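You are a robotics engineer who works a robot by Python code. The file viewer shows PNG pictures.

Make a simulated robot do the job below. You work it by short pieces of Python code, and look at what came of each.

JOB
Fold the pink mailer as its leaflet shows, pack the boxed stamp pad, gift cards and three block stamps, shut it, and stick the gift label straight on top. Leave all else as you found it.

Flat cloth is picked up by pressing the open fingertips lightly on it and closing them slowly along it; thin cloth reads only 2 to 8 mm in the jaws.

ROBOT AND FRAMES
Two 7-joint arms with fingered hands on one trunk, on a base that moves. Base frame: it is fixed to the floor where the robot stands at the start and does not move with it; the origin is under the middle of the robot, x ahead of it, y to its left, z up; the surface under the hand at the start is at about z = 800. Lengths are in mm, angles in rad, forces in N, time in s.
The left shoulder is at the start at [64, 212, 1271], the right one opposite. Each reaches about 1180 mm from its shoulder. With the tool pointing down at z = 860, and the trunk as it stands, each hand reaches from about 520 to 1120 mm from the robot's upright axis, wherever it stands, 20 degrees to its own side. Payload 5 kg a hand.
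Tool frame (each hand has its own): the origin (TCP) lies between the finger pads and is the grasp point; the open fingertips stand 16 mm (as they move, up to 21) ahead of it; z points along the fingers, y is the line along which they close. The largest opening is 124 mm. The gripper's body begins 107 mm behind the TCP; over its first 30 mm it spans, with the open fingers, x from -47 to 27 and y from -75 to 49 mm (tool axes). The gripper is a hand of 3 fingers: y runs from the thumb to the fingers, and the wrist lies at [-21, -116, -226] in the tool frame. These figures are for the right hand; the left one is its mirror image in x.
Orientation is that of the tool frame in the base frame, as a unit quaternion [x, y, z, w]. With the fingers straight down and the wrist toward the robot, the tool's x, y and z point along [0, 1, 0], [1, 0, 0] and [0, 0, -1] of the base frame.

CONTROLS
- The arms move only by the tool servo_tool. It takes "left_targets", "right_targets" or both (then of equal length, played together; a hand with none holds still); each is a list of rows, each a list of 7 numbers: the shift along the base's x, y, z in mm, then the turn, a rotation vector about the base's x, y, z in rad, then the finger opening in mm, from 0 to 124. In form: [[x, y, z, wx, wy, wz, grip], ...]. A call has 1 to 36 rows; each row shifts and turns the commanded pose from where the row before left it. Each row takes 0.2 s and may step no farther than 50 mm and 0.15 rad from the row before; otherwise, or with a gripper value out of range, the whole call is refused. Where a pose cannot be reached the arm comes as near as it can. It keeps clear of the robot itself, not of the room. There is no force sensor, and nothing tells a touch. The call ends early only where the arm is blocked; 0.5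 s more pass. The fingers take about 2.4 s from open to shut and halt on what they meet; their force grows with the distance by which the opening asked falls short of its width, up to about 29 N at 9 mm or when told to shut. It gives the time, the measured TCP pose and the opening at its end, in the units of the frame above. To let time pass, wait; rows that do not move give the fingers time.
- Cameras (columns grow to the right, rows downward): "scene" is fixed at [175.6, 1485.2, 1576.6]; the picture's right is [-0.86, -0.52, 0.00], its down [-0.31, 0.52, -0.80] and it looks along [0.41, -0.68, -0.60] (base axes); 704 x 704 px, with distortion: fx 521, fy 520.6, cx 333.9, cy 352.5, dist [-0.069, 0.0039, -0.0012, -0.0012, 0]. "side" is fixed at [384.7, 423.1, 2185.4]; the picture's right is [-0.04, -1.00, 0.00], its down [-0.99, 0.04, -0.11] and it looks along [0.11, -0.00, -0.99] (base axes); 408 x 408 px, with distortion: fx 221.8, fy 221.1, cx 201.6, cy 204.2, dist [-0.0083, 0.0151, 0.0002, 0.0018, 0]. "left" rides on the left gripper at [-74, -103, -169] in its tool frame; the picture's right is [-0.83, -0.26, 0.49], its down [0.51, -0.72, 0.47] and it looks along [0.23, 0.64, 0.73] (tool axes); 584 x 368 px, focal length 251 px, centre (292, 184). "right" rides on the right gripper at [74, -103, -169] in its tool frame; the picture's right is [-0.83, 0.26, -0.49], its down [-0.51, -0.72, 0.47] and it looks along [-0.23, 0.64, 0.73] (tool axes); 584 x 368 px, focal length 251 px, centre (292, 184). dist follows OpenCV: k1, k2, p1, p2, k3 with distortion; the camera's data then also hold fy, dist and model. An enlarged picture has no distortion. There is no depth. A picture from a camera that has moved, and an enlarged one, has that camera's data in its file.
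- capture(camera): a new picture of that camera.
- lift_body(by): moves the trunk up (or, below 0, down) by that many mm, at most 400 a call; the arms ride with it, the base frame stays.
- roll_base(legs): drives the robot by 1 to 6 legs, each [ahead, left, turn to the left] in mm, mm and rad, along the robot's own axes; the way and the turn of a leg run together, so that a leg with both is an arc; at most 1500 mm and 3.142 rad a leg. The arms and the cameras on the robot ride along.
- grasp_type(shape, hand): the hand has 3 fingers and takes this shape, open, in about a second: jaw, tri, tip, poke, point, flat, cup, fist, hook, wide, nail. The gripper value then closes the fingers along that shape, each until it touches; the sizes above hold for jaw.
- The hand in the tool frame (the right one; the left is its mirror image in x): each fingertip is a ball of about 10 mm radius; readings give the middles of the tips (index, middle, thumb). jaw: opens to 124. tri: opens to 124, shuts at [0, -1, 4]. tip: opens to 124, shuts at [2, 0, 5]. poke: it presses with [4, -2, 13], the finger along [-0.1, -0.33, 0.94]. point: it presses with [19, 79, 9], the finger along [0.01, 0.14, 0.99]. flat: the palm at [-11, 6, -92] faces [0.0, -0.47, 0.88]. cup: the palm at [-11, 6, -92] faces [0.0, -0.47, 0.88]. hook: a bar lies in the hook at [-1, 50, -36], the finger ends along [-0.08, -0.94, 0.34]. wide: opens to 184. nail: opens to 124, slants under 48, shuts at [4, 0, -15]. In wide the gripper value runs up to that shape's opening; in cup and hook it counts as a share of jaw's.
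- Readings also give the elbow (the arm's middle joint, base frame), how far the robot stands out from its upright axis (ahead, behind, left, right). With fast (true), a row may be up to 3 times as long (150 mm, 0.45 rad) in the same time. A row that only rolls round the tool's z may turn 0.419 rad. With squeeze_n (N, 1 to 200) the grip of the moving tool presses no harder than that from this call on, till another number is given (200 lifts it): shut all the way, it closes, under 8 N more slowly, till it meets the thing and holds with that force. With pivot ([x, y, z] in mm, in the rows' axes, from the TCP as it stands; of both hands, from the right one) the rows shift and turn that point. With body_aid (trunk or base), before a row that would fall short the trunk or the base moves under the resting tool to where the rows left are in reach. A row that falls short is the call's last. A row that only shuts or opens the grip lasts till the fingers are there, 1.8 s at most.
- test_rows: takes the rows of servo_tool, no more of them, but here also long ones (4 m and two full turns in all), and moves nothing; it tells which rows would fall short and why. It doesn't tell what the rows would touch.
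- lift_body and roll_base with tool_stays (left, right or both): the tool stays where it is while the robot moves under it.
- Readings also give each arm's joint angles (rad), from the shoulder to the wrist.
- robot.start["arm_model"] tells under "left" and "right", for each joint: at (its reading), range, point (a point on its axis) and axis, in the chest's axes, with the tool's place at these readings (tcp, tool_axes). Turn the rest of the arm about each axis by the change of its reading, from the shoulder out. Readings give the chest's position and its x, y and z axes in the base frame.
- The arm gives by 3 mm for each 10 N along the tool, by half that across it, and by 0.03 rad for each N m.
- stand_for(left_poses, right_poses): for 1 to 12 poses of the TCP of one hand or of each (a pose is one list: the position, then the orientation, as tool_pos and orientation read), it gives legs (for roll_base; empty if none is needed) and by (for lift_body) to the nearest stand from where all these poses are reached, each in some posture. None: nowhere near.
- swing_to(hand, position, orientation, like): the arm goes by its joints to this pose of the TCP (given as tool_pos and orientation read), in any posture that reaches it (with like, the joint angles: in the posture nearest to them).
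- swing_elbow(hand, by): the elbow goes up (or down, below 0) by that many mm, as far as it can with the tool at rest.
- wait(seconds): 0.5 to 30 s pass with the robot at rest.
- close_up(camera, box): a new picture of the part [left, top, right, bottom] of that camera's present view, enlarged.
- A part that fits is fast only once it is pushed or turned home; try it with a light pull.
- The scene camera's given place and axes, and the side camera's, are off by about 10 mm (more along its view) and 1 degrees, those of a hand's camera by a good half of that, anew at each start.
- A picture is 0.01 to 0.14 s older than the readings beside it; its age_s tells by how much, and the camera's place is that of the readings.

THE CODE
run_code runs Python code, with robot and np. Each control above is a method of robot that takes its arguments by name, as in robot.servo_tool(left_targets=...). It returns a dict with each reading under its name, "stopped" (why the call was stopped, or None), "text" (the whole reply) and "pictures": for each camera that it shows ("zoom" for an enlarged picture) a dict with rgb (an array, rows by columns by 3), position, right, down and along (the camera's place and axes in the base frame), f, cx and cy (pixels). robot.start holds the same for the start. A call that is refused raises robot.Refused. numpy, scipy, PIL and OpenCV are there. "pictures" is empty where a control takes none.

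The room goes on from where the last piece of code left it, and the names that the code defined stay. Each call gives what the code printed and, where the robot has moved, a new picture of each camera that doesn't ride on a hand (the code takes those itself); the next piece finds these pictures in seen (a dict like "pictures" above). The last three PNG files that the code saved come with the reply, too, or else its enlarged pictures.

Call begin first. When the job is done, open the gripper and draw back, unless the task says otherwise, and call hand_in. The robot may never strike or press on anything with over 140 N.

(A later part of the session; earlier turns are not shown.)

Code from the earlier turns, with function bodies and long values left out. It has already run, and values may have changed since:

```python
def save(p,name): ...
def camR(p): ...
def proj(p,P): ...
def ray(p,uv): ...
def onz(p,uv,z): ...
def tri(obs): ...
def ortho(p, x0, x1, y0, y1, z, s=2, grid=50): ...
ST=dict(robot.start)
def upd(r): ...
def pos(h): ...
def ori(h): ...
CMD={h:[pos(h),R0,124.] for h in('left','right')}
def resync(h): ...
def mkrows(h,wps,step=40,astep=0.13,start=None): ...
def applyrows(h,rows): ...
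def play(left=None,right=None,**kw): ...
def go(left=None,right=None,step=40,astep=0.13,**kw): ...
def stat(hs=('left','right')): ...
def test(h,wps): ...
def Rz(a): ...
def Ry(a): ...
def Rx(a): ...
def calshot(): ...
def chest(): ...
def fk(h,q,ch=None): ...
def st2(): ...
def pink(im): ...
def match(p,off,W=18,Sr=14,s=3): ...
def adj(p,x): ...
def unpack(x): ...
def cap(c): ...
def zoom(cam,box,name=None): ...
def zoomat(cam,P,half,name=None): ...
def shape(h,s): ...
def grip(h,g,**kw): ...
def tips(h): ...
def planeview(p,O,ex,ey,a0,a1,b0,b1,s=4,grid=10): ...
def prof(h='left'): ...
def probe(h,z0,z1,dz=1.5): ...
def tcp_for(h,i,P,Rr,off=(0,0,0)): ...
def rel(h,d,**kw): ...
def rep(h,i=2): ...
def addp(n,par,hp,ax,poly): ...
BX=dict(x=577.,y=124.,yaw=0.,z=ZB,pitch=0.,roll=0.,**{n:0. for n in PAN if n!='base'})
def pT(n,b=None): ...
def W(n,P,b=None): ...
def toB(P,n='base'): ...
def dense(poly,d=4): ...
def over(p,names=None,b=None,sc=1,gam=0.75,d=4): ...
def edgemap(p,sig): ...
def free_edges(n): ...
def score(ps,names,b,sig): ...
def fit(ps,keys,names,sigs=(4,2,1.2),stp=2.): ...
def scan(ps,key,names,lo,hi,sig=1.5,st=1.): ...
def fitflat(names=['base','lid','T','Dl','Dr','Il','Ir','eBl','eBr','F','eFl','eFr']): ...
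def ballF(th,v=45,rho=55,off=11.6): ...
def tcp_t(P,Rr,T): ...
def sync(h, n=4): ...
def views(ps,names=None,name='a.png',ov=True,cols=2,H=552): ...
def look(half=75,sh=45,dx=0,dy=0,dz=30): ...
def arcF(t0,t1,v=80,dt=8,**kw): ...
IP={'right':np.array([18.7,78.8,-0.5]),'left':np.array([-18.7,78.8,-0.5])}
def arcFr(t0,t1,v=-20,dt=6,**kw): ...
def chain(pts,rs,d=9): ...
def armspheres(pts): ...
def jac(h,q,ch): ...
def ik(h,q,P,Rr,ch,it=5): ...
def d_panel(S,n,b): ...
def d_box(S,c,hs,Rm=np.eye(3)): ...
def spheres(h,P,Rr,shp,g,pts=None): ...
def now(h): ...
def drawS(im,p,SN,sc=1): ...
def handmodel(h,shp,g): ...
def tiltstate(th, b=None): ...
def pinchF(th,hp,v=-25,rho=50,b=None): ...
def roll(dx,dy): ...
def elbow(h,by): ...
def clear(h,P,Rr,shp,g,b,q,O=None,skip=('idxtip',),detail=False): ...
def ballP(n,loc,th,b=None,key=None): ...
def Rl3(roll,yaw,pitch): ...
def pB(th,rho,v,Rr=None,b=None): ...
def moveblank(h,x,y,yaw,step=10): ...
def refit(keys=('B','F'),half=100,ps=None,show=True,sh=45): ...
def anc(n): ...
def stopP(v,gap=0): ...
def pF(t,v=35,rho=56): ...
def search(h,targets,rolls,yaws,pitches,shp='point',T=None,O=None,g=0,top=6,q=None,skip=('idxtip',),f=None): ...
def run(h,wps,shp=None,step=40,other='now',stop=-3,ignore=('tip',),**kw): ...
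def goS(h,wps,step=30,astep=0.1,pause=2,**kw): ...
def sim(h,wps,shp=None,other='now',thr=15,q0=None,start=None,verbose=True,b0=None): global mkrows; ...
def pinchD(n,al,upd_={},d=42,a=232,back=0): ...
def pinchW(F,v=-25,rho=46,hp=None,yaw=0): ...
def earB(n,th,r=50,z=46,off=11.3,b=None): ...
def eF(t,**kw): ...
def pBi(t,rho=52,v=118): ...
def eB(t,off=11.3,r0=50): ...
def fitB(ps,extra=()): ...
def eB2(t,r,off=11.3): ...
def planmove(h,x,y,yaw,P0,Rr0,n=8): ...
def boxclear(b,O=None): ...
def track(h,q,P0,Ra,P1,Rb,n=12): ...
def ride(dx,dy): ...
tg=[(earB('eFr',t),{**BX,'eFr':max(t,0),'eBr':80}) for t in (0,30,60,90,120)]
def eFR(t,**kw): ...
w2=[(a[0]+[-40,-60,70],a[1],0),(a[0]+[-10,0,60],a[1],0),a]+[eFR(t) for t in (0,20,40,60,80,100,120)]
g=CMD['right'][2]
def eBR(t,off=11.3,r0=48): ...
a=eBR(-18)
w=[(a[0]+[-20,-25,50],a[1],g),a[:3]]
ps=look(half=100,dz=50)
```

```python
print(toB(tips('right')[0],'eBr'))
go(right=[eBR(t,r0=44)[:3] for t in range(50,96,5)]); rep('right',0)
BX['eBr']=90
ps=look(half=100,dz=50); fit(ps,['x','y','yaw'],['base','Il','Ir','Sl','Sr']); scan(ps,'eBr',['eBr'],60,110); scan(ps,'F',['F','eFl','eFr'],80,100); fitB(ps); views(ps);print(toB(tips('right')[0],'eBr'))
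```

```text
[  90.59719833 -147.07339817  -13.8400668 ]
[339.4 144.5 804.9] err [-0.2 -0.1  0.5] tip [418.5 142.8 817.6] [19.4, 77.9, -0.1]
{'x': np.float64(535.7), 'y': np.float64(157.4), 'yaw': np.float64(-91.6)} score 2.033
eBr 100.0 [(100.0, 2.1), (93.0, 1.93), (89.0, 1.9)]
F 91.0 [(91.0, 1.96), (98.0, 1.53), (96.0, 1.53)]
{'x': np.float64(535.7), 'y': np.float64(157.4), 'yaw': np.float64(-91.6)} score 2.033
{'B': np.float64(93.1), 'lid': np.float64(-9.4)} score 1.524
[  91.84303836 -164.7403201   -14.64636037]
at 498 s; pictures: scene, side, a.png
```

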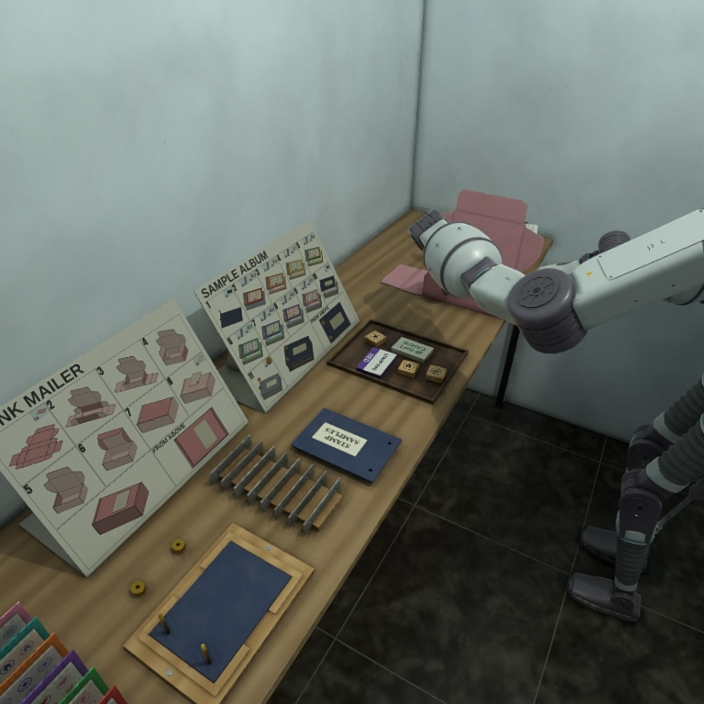

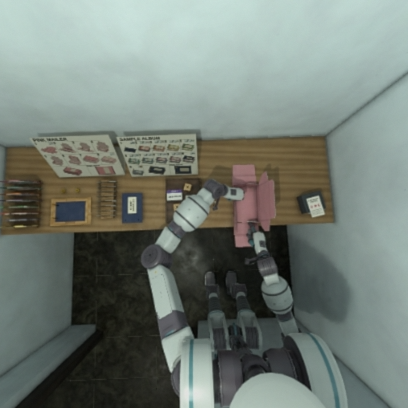

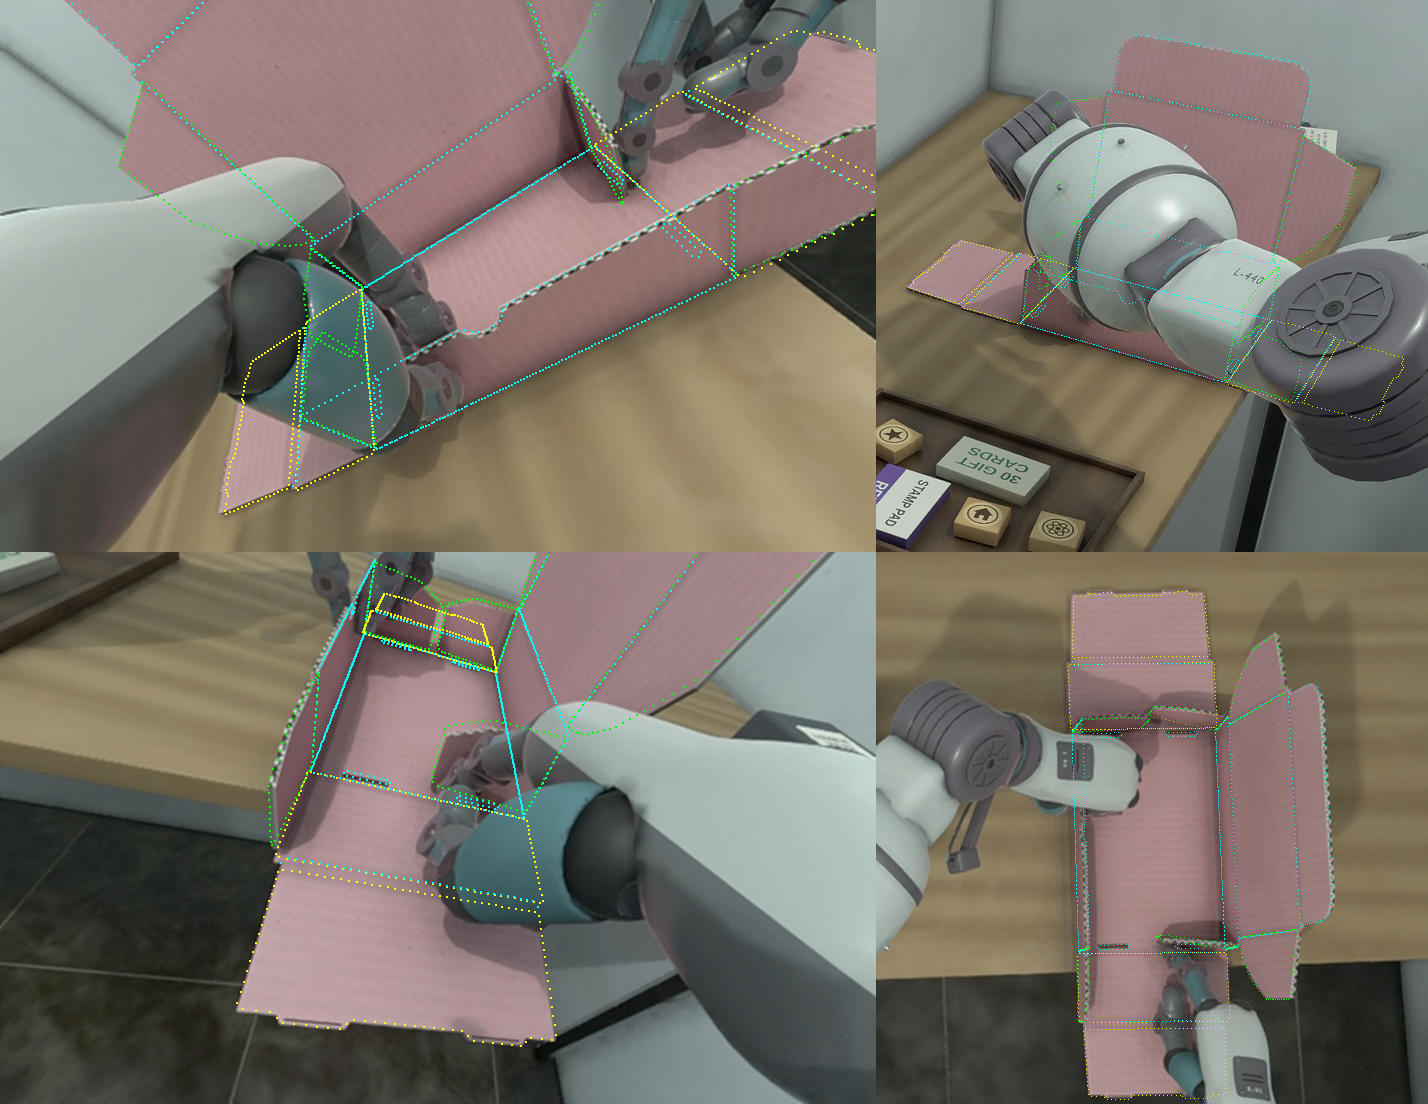

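```python
w=[eBR(t,r0=46) for t in (100,105,110,115,118)]
s=sim('right',w)
go(right=[x[:3] for x in w]); rep('right',0)
BX['eBr']=120
ps=look(half=100,dz=50); scan(ps,'eBr',['eBr'],100,135)
a=eBR(70,off=20,r0=50)
w=[eBR(t,r0=48)[:3] for t in (110,100,90,80)]+[a[:3]]
go(right=w); BX['eBr']=85
ps=look(half=100,dz=50); fit(ps,['x','y','yaw'],['base','Il','Ir','Sl','Sr']); scan(ps,'eBr',['eBr'],60,110);  fitB(ps); views(ps)
```

```text
0 elb [-217  -41  916] q [-0.2  0.2 -0.2  2.2 -0.1 -1.1  0.7]  idxtip/eBr:-0 idxtip/base:4 idxtip/Sr:4 idx/eBr:5 idxtip/table:6 mid/Dr:11
1 elb [-212  -36  914] q [-0.1  0.2 -0.2  2.2 -0.1 -1.1  0.7]  idxtip/eBr:-0 idx/eBr:4 idxtip/base:4 idxtip/Sr:5 idxtip/table:6 mid/Dr:8 palm/Dr:12
2 elb [-207  -32  912] q [-0.1  0.2 -0.2  2.2 -0.1 -1.1  0.7]  idxtip/eBr:-0 idx/eBr:3 idxtip/base:4 mid/Dr:5 idxtip/table:6 idxtip/Sr:8 palm/Dr:8
3 elb [-202  -28  910] q [-0.1  0.2 -0.2  2.2 -0.1 -1.2  0.7]  idxtip/eBr:-0 mid/Dr:2 idx/eBr:3 idxtip/base:4 palm/Dr:5 idxtip/table:6 idxtip/Sr:11
4 elb [-199  -26  909] q [-0.1  0.2 -0.2  2.2 -0.1 -1.2  0.7]  idxtip/eBr:-0 mid/Dr:1 idx/eBr:2 palm/Dr:2 idxtip/base:4 idxtip/table:6 idxtip/Sr:14
[359.1 144.7 805.2] err [ 0.1  0.8 -0.6] tip [438.7 141.9 815.5] [19.4, 77.9, -0.1]
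eBr 115.0 [(115.0, 1.88), (113.0, 1.88), (120.0, 1.86)]
{'x': np.float64(539.3), 'y': np.float64(155.6), 'yaw': np.float64(-89.9)} score 2.091
eBr 70.0 [(70.0, 2.15), (73.0, 2.12), (90.0, 1.52)]
{'x': np.float64(539.3), 'y': np.float64(155.6), 'yaw': np.float64(-89.9)} score 2.091
{'B': np.float64(93.3), 'lid': np.float64(-10.3)} score 1.618
at 501 s; pictures: scene, side, a.png
```

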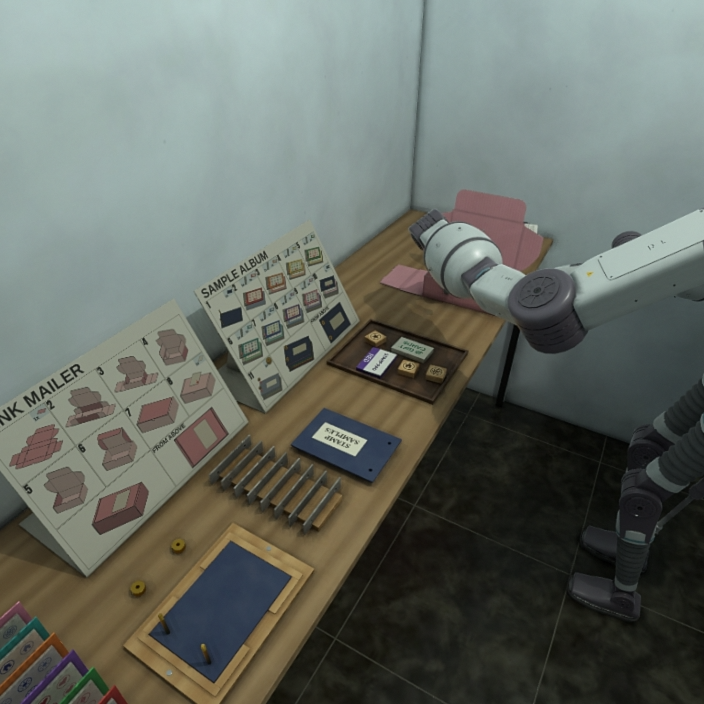

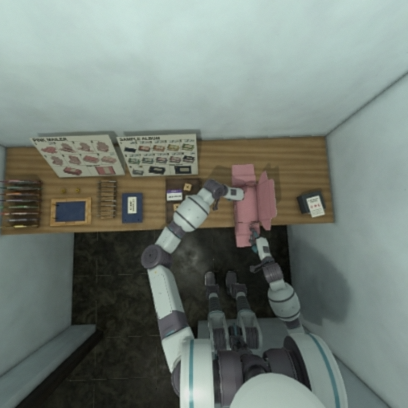

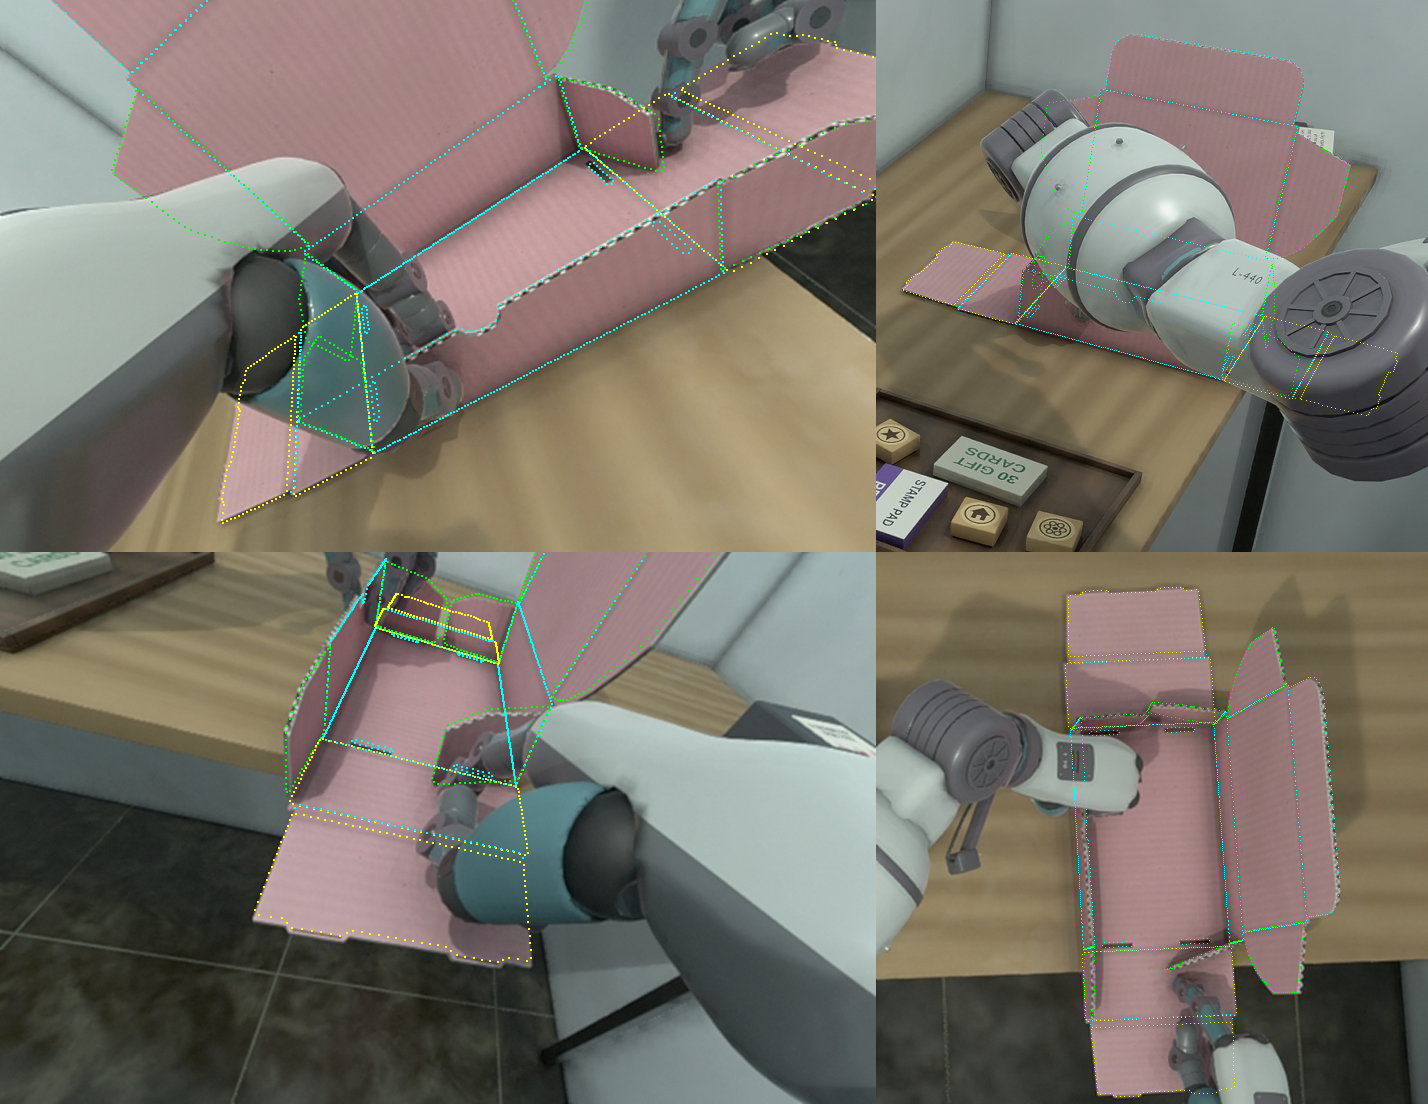

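```python
tg=[(earB('eBr',t,r=52,z=24),{**BX,'eBr':t}) for t in (90,110,132)]
search('right',tg,(-10,0,10,20),(60,75,90,105),(-5,-15,-25,-35),O=now('left'),top=10)
```

```text
(9.2, -10, 75, -25, 'eBr', 'idx')
(8.9, 0, 60, -25, 'eBr', 'idx')
(8.4, -10, 60, -25, 'Ir', 'midtip')
(7.5, 0, 75, -25, 'eBr', 'idx')
(7.2, 10, 60, -25, 'eBr', 'idx')
(7.2, -10, 90, -25, 'eBr', 'idx')
(7.2, -10, 60, -15, 'eBr', 'idx')
(7.0, -10, 75, -15, 'eBr', 'idx')
(6.3, 0, 60, -15, 'eBr', 'idx')
(5.9, 10, 75, -25, 'eBr', 'idx')
at 501 s; pictures: none, as the robot has not moved
```

```python
def eBR2(t,off=12,r=52,z=22):
    Rr=Rl3(0,78,-25); return (tcp_t(earB('eBr',t,r=r,z=z,off=off),Rr,IP['right']),Rr,g,{'eBr':max(t,70)})
w=[eBR2(60,off=20)]+[eBR2(t) for t in range(70,131,5)]
s=sim('right',w[::3])
go(right=[x[:3] for x in w]); rep('right',0)
BX['eBr']=125
ps=look(half=100,dz=50); fit(ps,['x','y','yaw'],['base','Il','Ir','Sl','Sr']); scan(ps,'eBr',['eBr'],100,145);  fitB(ps); views(ps); print(toB(tips('right')[0],'eBr'))
```

```text
0 elb [-318   25  943] q [-0.4  0.1 -0.2  2.2 -0.7 -0.7  0.7]  idxtip/Sr:5 idxtip/eBr:11 mid/Ir:13 idxtip/table:15
1 elb [-295   36  931] q [-0.3  0.1 -0.3  2.2 -0.7 -0.7  0.7]  idxtip/eBr:0 idxtip/Sr:9 idx/eBr:11 idxtip/table:11 mid/Ir:12
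2 elb [-281   39  925] q [-0.3  0.1 -0.3  2.1 -0.7 -0.8  0.7]  idxtip/eBr:0 idxtip/Sr:9 idxtip/base:9 idxtip/table:11 idx/eBr:11 mid/Ir:12
3 elb [-267   39  920] q [-0.3  0.1 -0.3  2.1 -0.6 -0.8  0.7]  idxtip/eBr:0 idxtip/base:9 idxtip/Sr:9 idx/eBr:10 idxtip/table:11 mid/Ir:12 mid/Mr:12 mid/Sr:14
4 elb [-253   35  915] q [-0.2  0.1 -0.3  2.1 -0.6 -0.8  0.7]  idxtip/eBr:0 idx/eBr:9 idxtip/base:9 idxtip/table:11 mid/Mr:12 mid/Sr:12 mid/Ir:12
[378.5 126.9 787.9] err [-0.1 -0.   0.4] tip [451.1 131.5 820.6] [19.4, 77.3, 0.7]
{'x': np.float64(549.0), 'y': np.float64(153.1), 'yaw': np.float64(-83.4)} score 2.147
eBr 115.0 [(115.0, 1.95), (108.0, 1.64), (106.0, 1.57)]
{'x': np.float64(549.0), 'y': np.float64(153.1), 'yaw': np.float64(-83.4)} score 2.147
{'B': np.float64(93.0), 'lid': np.float64(-10.1)} score 1.696
[  95.22514041 -173.00695994  -15.67238305]
at 505 s; pictures: scene, side, a.png
```

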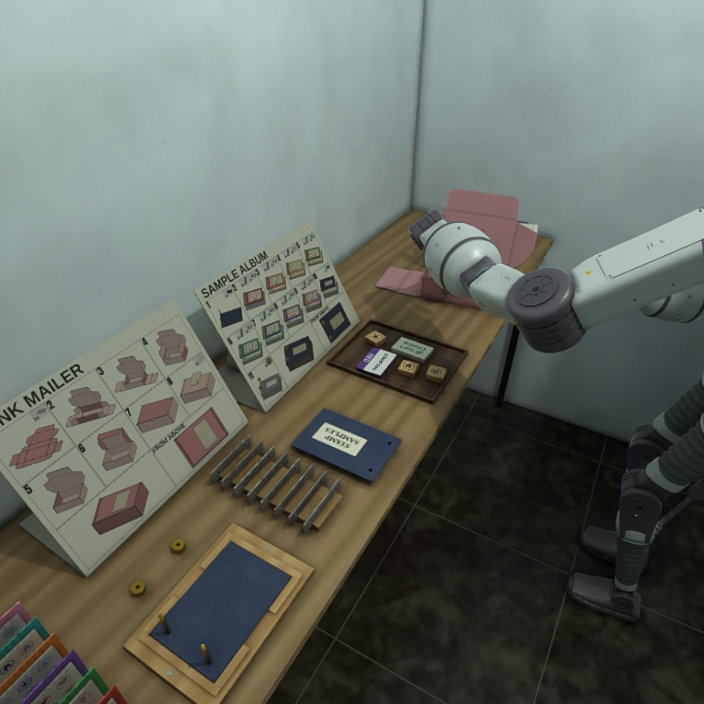

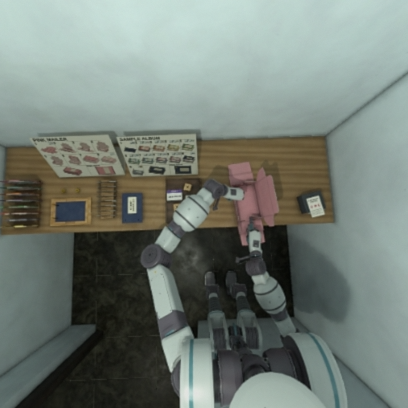

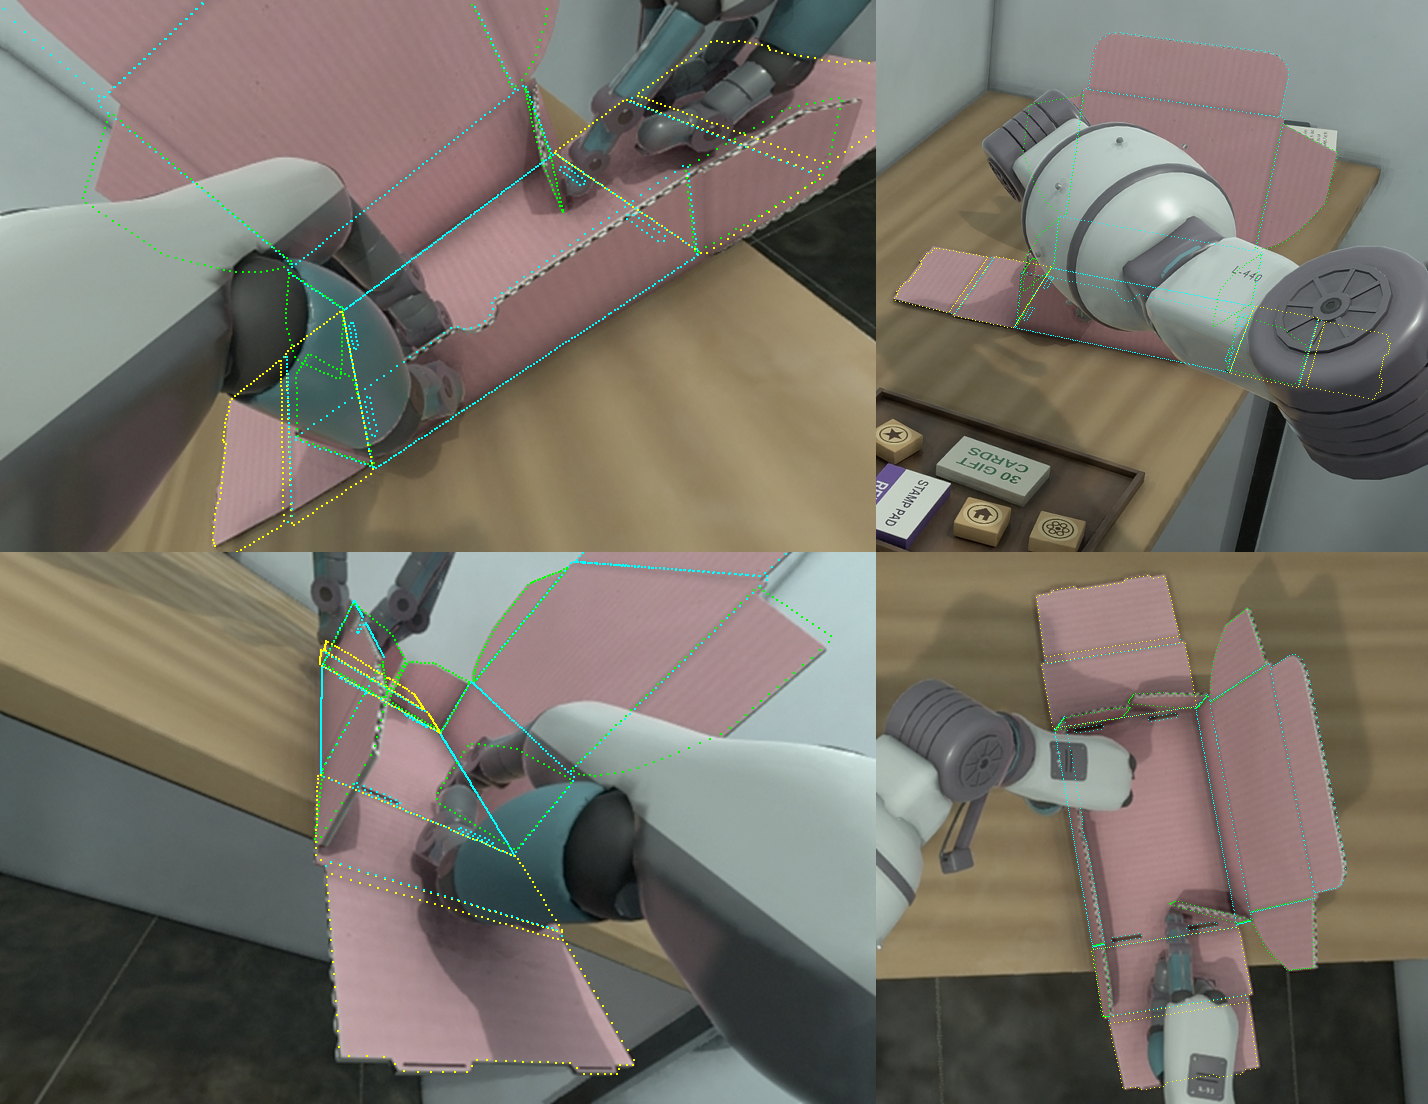

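```python
w=[eBR2(t,r=54,off=13) for t in range(118,135,4)]
s=sim('right',w[::2])
go(right=[x[:3] for x in w]); rep('right',0)
BX['eBr']=128
ps=look(half=100,dz=50); fit(ps,['x','y','yaw'],['base','Il','Ir','Sl','Sr']); scan(ps,'eBr',['eBr'],100,145); print(toB(tips('right')[0],'eBr'))
views(ps,name='b.png')
w=[eBR2(t,r=54,off=14) for t in range(120,75,-10)]+[eBR2(70,r=54,off=25,z=30)]
go(right=[x[:3] for x in w]); BX['eBr']=88
ps=look(half=100,dz=50); fit(ps,['x','y','yaw'],['base','Il','Ir','Sl','Sr']); scan(ps,'eBr',['eBr'],60,110); scan(ps,'F',['F','eFl','eFr'],80,100); fitB(ps); views(ps)
```

```text
0 elb [-215  -90  930] q [-0.2  0.4 -0.4  2.1 -0.5 -0.8  0.8]  idxtip/eBr:1 idxtip/base:9 idx/eBr:10 idxtip/table:11 mid/Mr:12 mid/Sr:12 mid/Ir:12
1 elb [-208  -91  929] q [-0.1  0.4 -0.4  2.1 -0.5 -0.8  0.8]  idxtip/eBr:1 idxtip/base:9 idx/eBr:10 idxtip/table:11 mid/Sr:12 mid/Mr:12 mid/Ir:15
2 elb [-201  -93  928] q [-0.1  0.4 -0.4  2.1 -0.5 -0.8  0.8]  idxtip/eBr:1 idx/eBr:9 idxtip/base:10 idxtip/table:11 mid/Sr:12 mid/Mr:15
[396.4 107.1 788.1] err [-0.7 -0.8  1.2] tip [465.8 119.3 822.2] [19.3, 76.1, -0.5]
{'x': np.float64(549.7), 'y': np.float64(150.4), 'yaw': np.float64(-81.9)} score 2.176
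eBr 130.0 [(130.0, 1.94), (126.0, 1.78), (122.0, 1.58)]
[  96.34890449 -168.01667747  -16.01845789]
{'x': np.float64(541.8), 'y': np.float64(154.0), 'yaw': np.float64(-88.0)} score 2.074
eBr 90.0 [(90.0, 2.36), (86.0, 2.33), (102.0, 1.79)]
F 89.0 [(89.0, 2.11), (83.0, 1.63), (93.0, 1.63)]
{'x': np.float64(541.8), 'y': np.float64(154.0), 'yaw': np.float64(-88.0)} score 2.074
{'B': np.float64(93.7), 'lid': np.float64(-10.9)} score 1.653
at 508 s; pictures: scene, side, b.png, a.png
```

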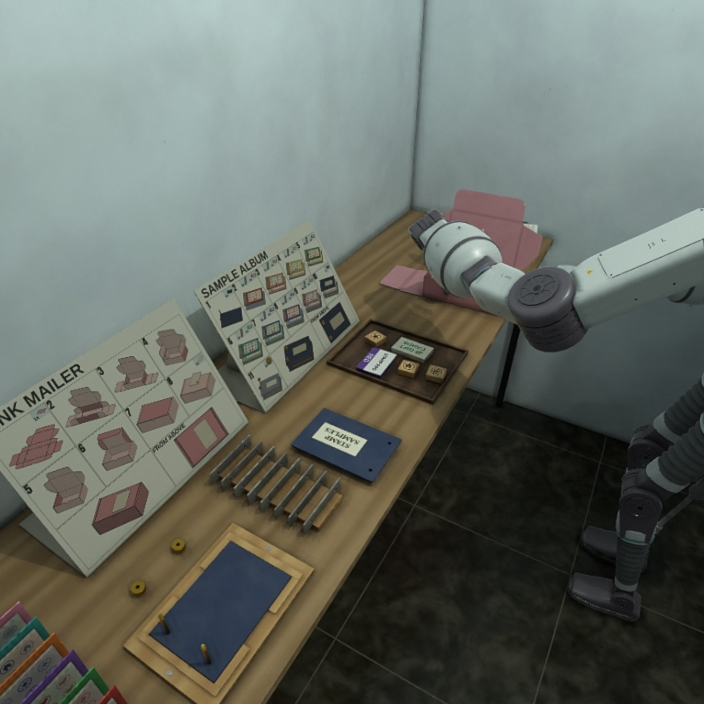

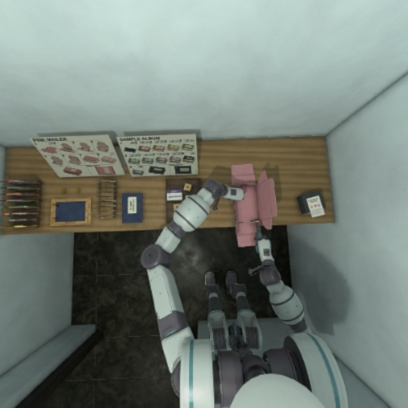

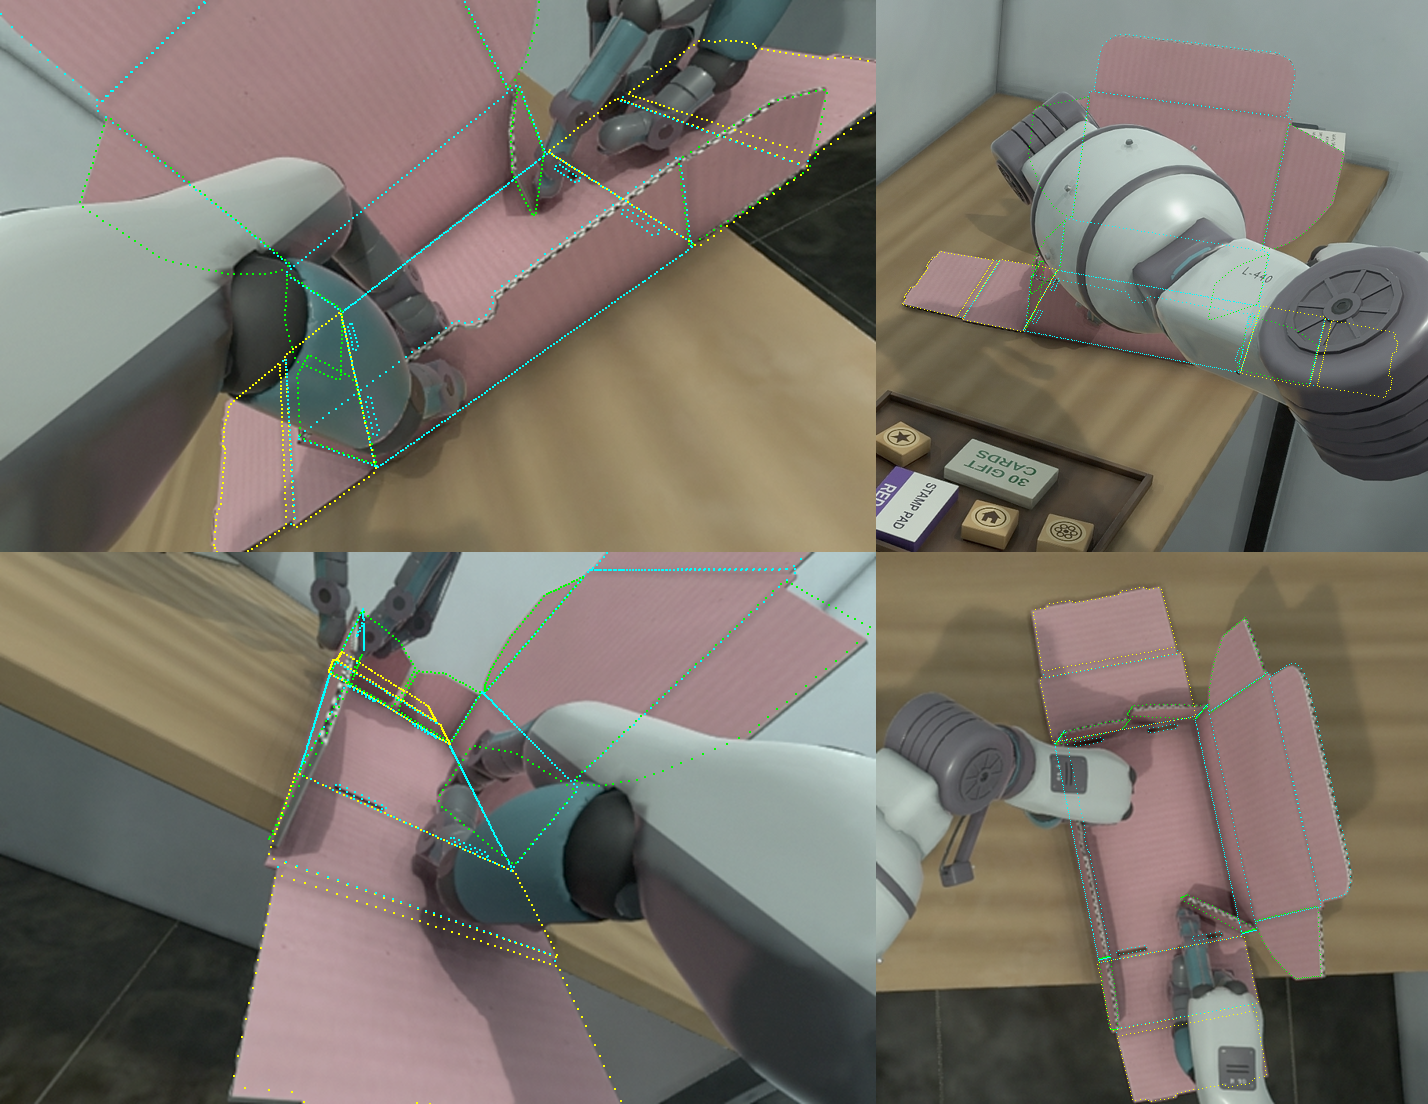

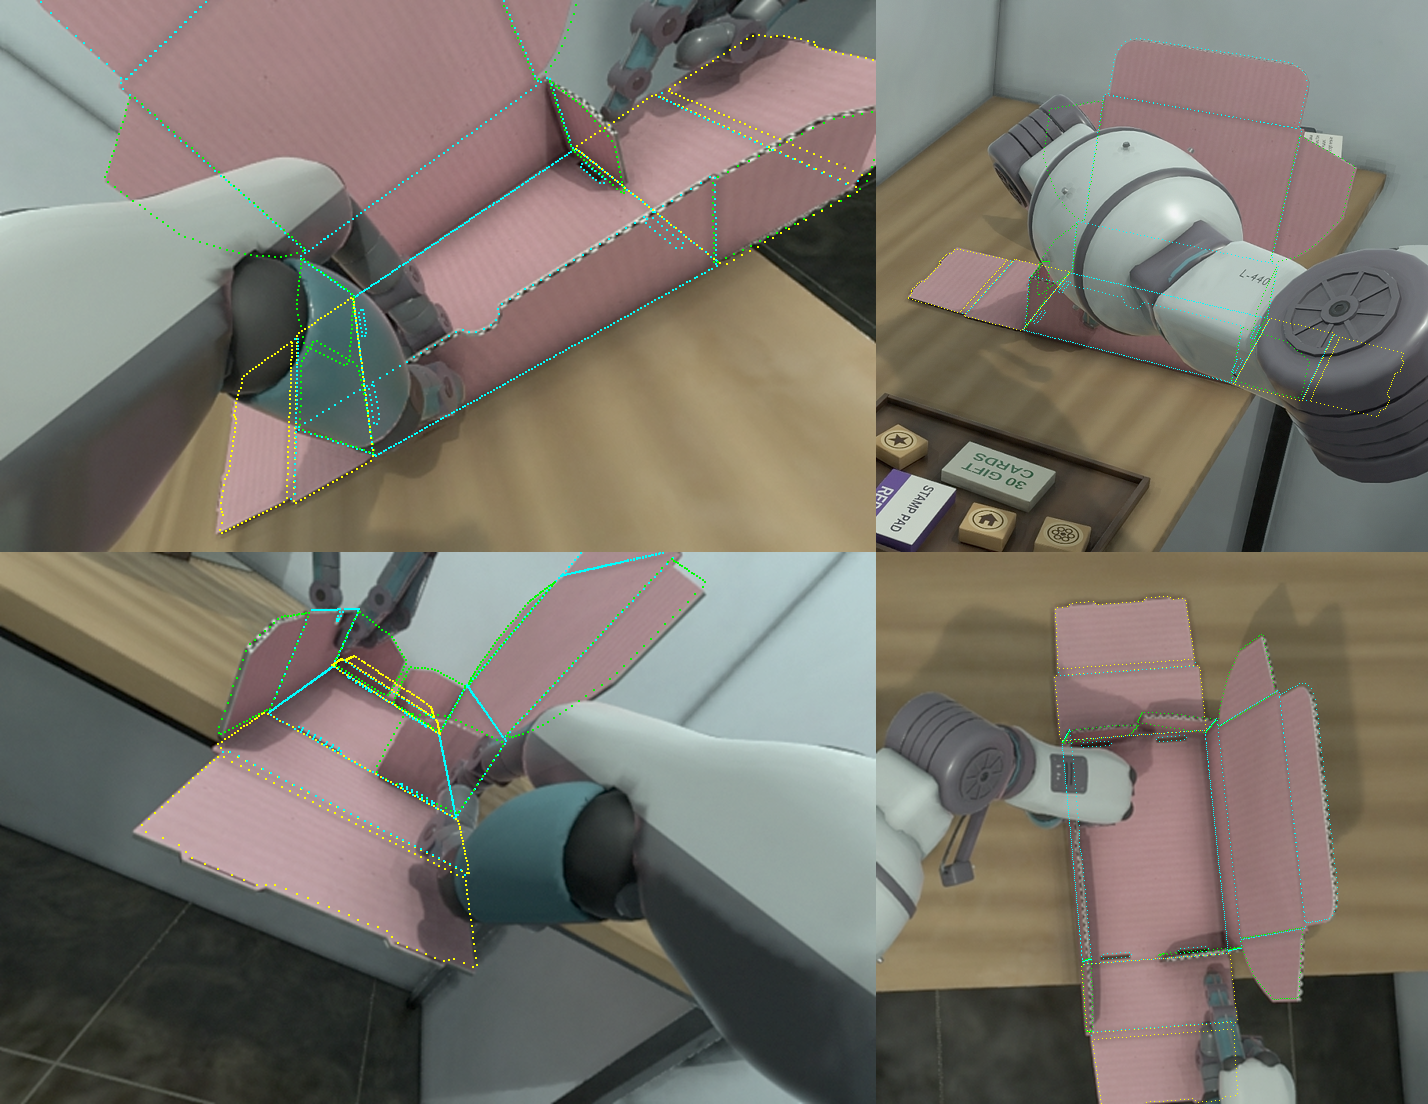

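```python
BX['eBr']=88
def eFR(t,r=48,z=44,off=12):
    tt=np.clip(t,0,130); Rr=Rl3(-18+tt*0.08,85+tt*0.03,-20); return (tcp_t(earB('eFr',t,r=r,z=z,off=off),Rr,IP['right']),Rr,g,{'eFr':max(t,0)})
a=eFR(-22); c=CMD['right'][0].copy()
w=[(c+[-15,15,35],CMD['right'][1],g),(np.r_[c[0]-10,c[1]+50,a[0][2]+60],a[1],g),(a[0]+[-10,0,60],a[1],g),a]
s=sim('right',w+[eFR(t) for t in (0,40,80,128)])
print(test('right',[x[:3] for x in w])[:40])
```

```text
0 elb [-273 -123  963] q [-0.3  0.4 -0.3  2.3 -0.5 -0.8  0.8]  
1 elb [-214  -72  925] q [-0.2  0.3 -0.5  2.4 -0.7 -1.2  0.5]  
2 elb [-214    9  908] q [-0.1  0.2 -0.7  2.3 -0.9 -1.3  0.5]  
3 elb [-216   -1  909] q [-0.1  0.2 -0.7  2.2 -0.9 -1.2  0.6]  
4 elb [-225  -18  914] q [-0.2  0.2 -0.6  2.2 -0.9 -1.2  0.6]  idxtip/eFr:0 idx/eFr:4
5 elb [-227  -57  924] q [-0.2  0.3 -0.6  2.2 -0.7 -1.1  0.6]  idxtip/eFr:-1 idx/eFr:5
6 elb [-207  -85  927] q [-0.1  0.4 -0.5  2.2 -0.6 -1.1  0.6]  idxtip/eFr:-1 idx/eFr:9
7 elb [-170  -92  923] q [-0.1  0.4 -0.5  2.2 -0.5 -1.   0.6]  idxtip/eFr:-1 idx/eFr:7
every row is in reach
right fingertips a
at 508 s; pictures: scene, side
```

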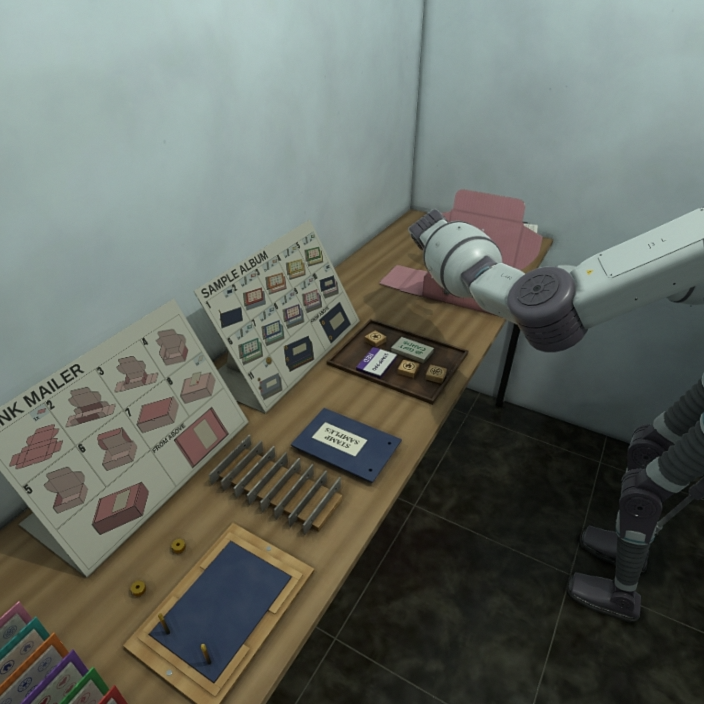

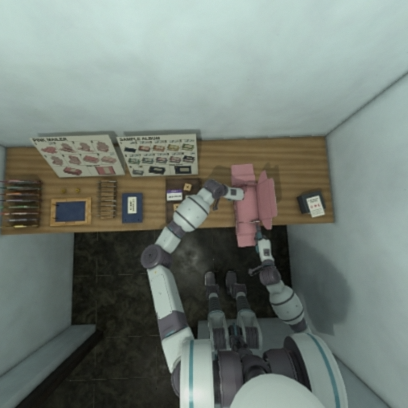

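```python
goS('right',w); rep('right',0)
go(right=[eFR(t)[:3] for t in range(-15,60,5)]); rep('right',0)
BX['eFr']=48
ps=look(half=100,dz=50); fit(ps,['x','y','yaw'],['base','Il','Ir','Sl','Sr']); scan(ps,'F',['F','eFl'],80,100); scan(ps,'eFr',['eFr'],20,70); views(ps); print(toB(tips('right')[0],'eFr'))
```

```text
[312.3 229.8 823.6] err [-0.1  1.2 -0.3] tip [386.8 252.9 845. ] [18.3, 78.6, 0.1]
[317.5 168.  823.7] err [-1.4  1.4  0.9] tip [388.8 193.1 847.4] [19.3, 77.4, -0.1]
{'x': np.float64(551.2), 'y': np.float64(151.5), 'yaw': np.float64(-80.7)} score 2.102
F 86.0 [(86.0, 1.75), (89.0, 1.73)]
eFr 27.0 [(27.0, 1.8), (25.0, 1.8), (36.0, 1.61)]
[-118.10184028 -153.37952892  -10.56215505]
at 516 s; pictures: scene, side, a.png
```

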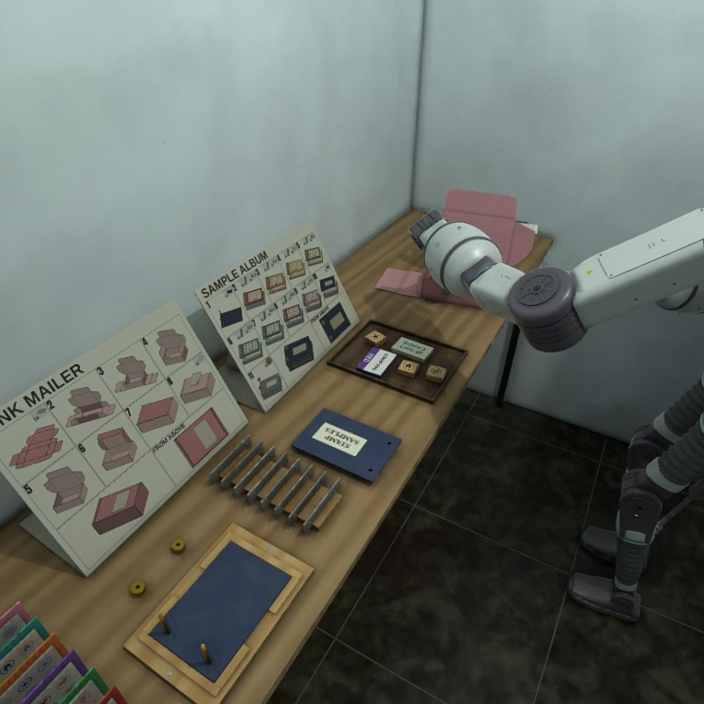

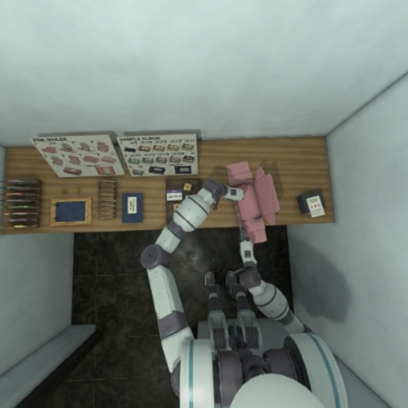

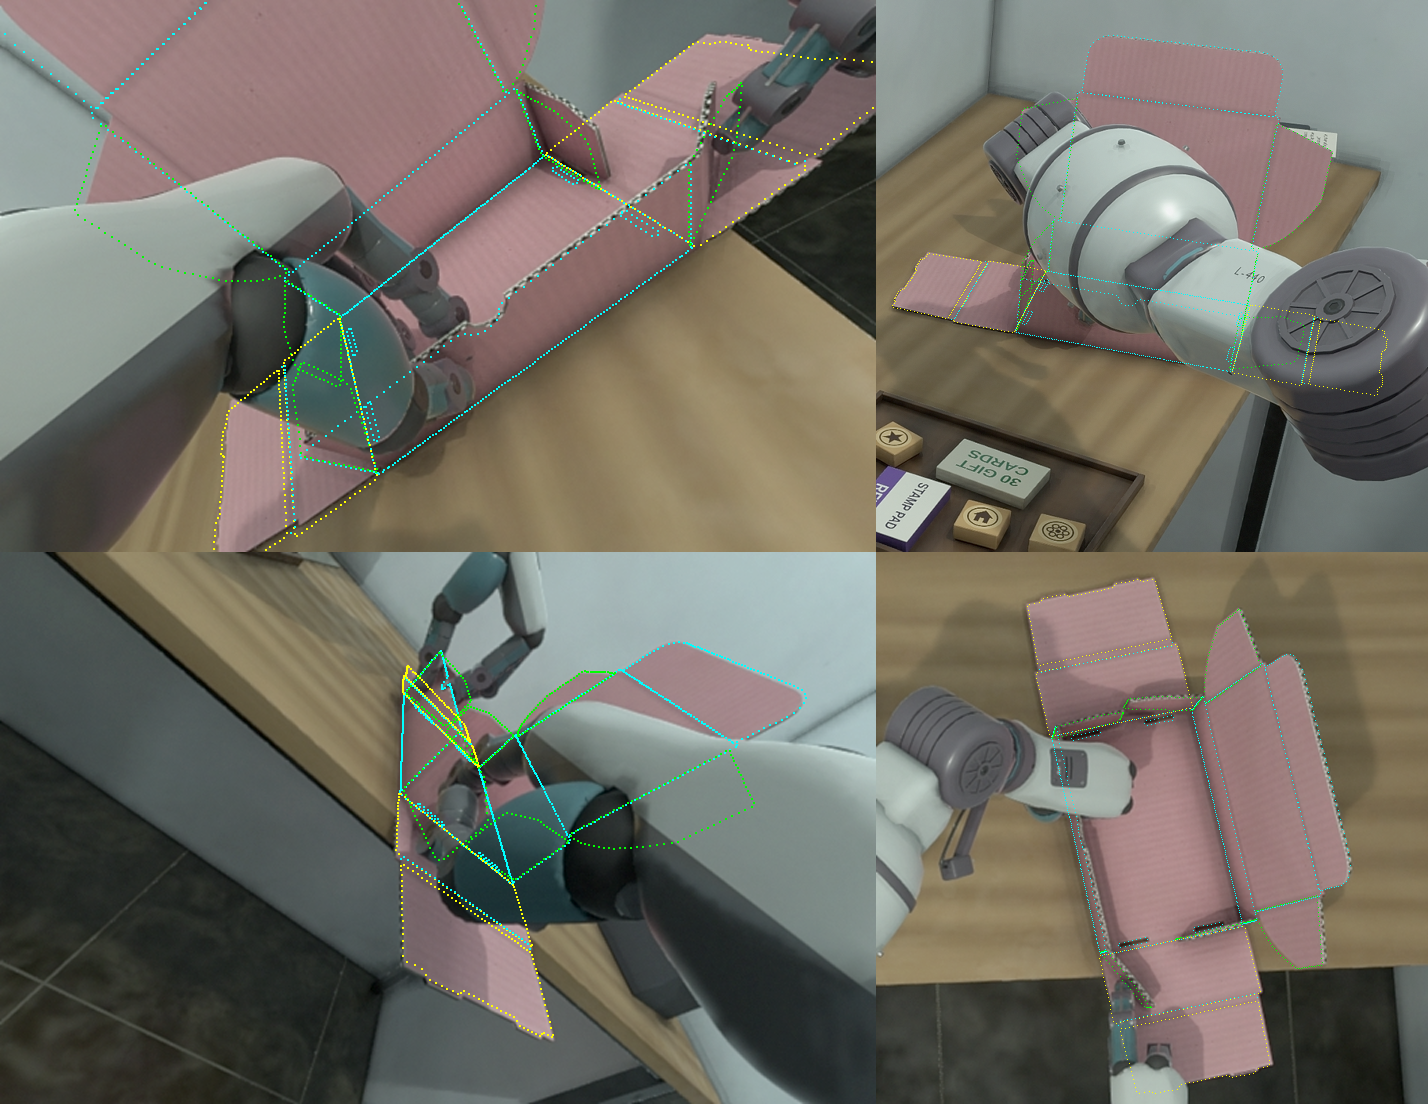

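```python
def fitpose(half=100):
    ps=look(half=half,dz=50); fit(ps,['x','y','yaw'],['base','Il','Ir','Sl','Sr']); return ps
t0=35
for t1 in (55,75,95):
    go(right=[eFR(t,r=48,off=13)[:3] for t in np.arange(t0+5,t1+1,5)]); BX['eFr']=t1
    ps=fitpose(); P=toB(tips('right')[0],'eFr'); print(t1,P.round(1)); t0=t1
scan(ps,'eFr',['eFr'],70,110); views(ps)
```

```text
{'x': np.float64(560.5), 'y': np.float64(148.0), 'yaw': np.float64(-75.3)} score 2.282
55 [-118.8 -144.5  -28.9]
{'x': np.float64(559.6), 'y': np.float64(145.4), 'yaw': np.float64(-72.5)} score 1.294
75 [-116.9 -150.2  -14.1]
{'x': np.float64(545.6), 'y': np.float64(149.4), 'yaw': np.float64(-77.1)} score 1.149
95 [-115.  -175.6   -3.5]
eFr 85.0 [(85.0, 1.46), (108.0, 1.33), (91.0, 1.2)]
at 521 s; pictures: scene, side, a.png
```

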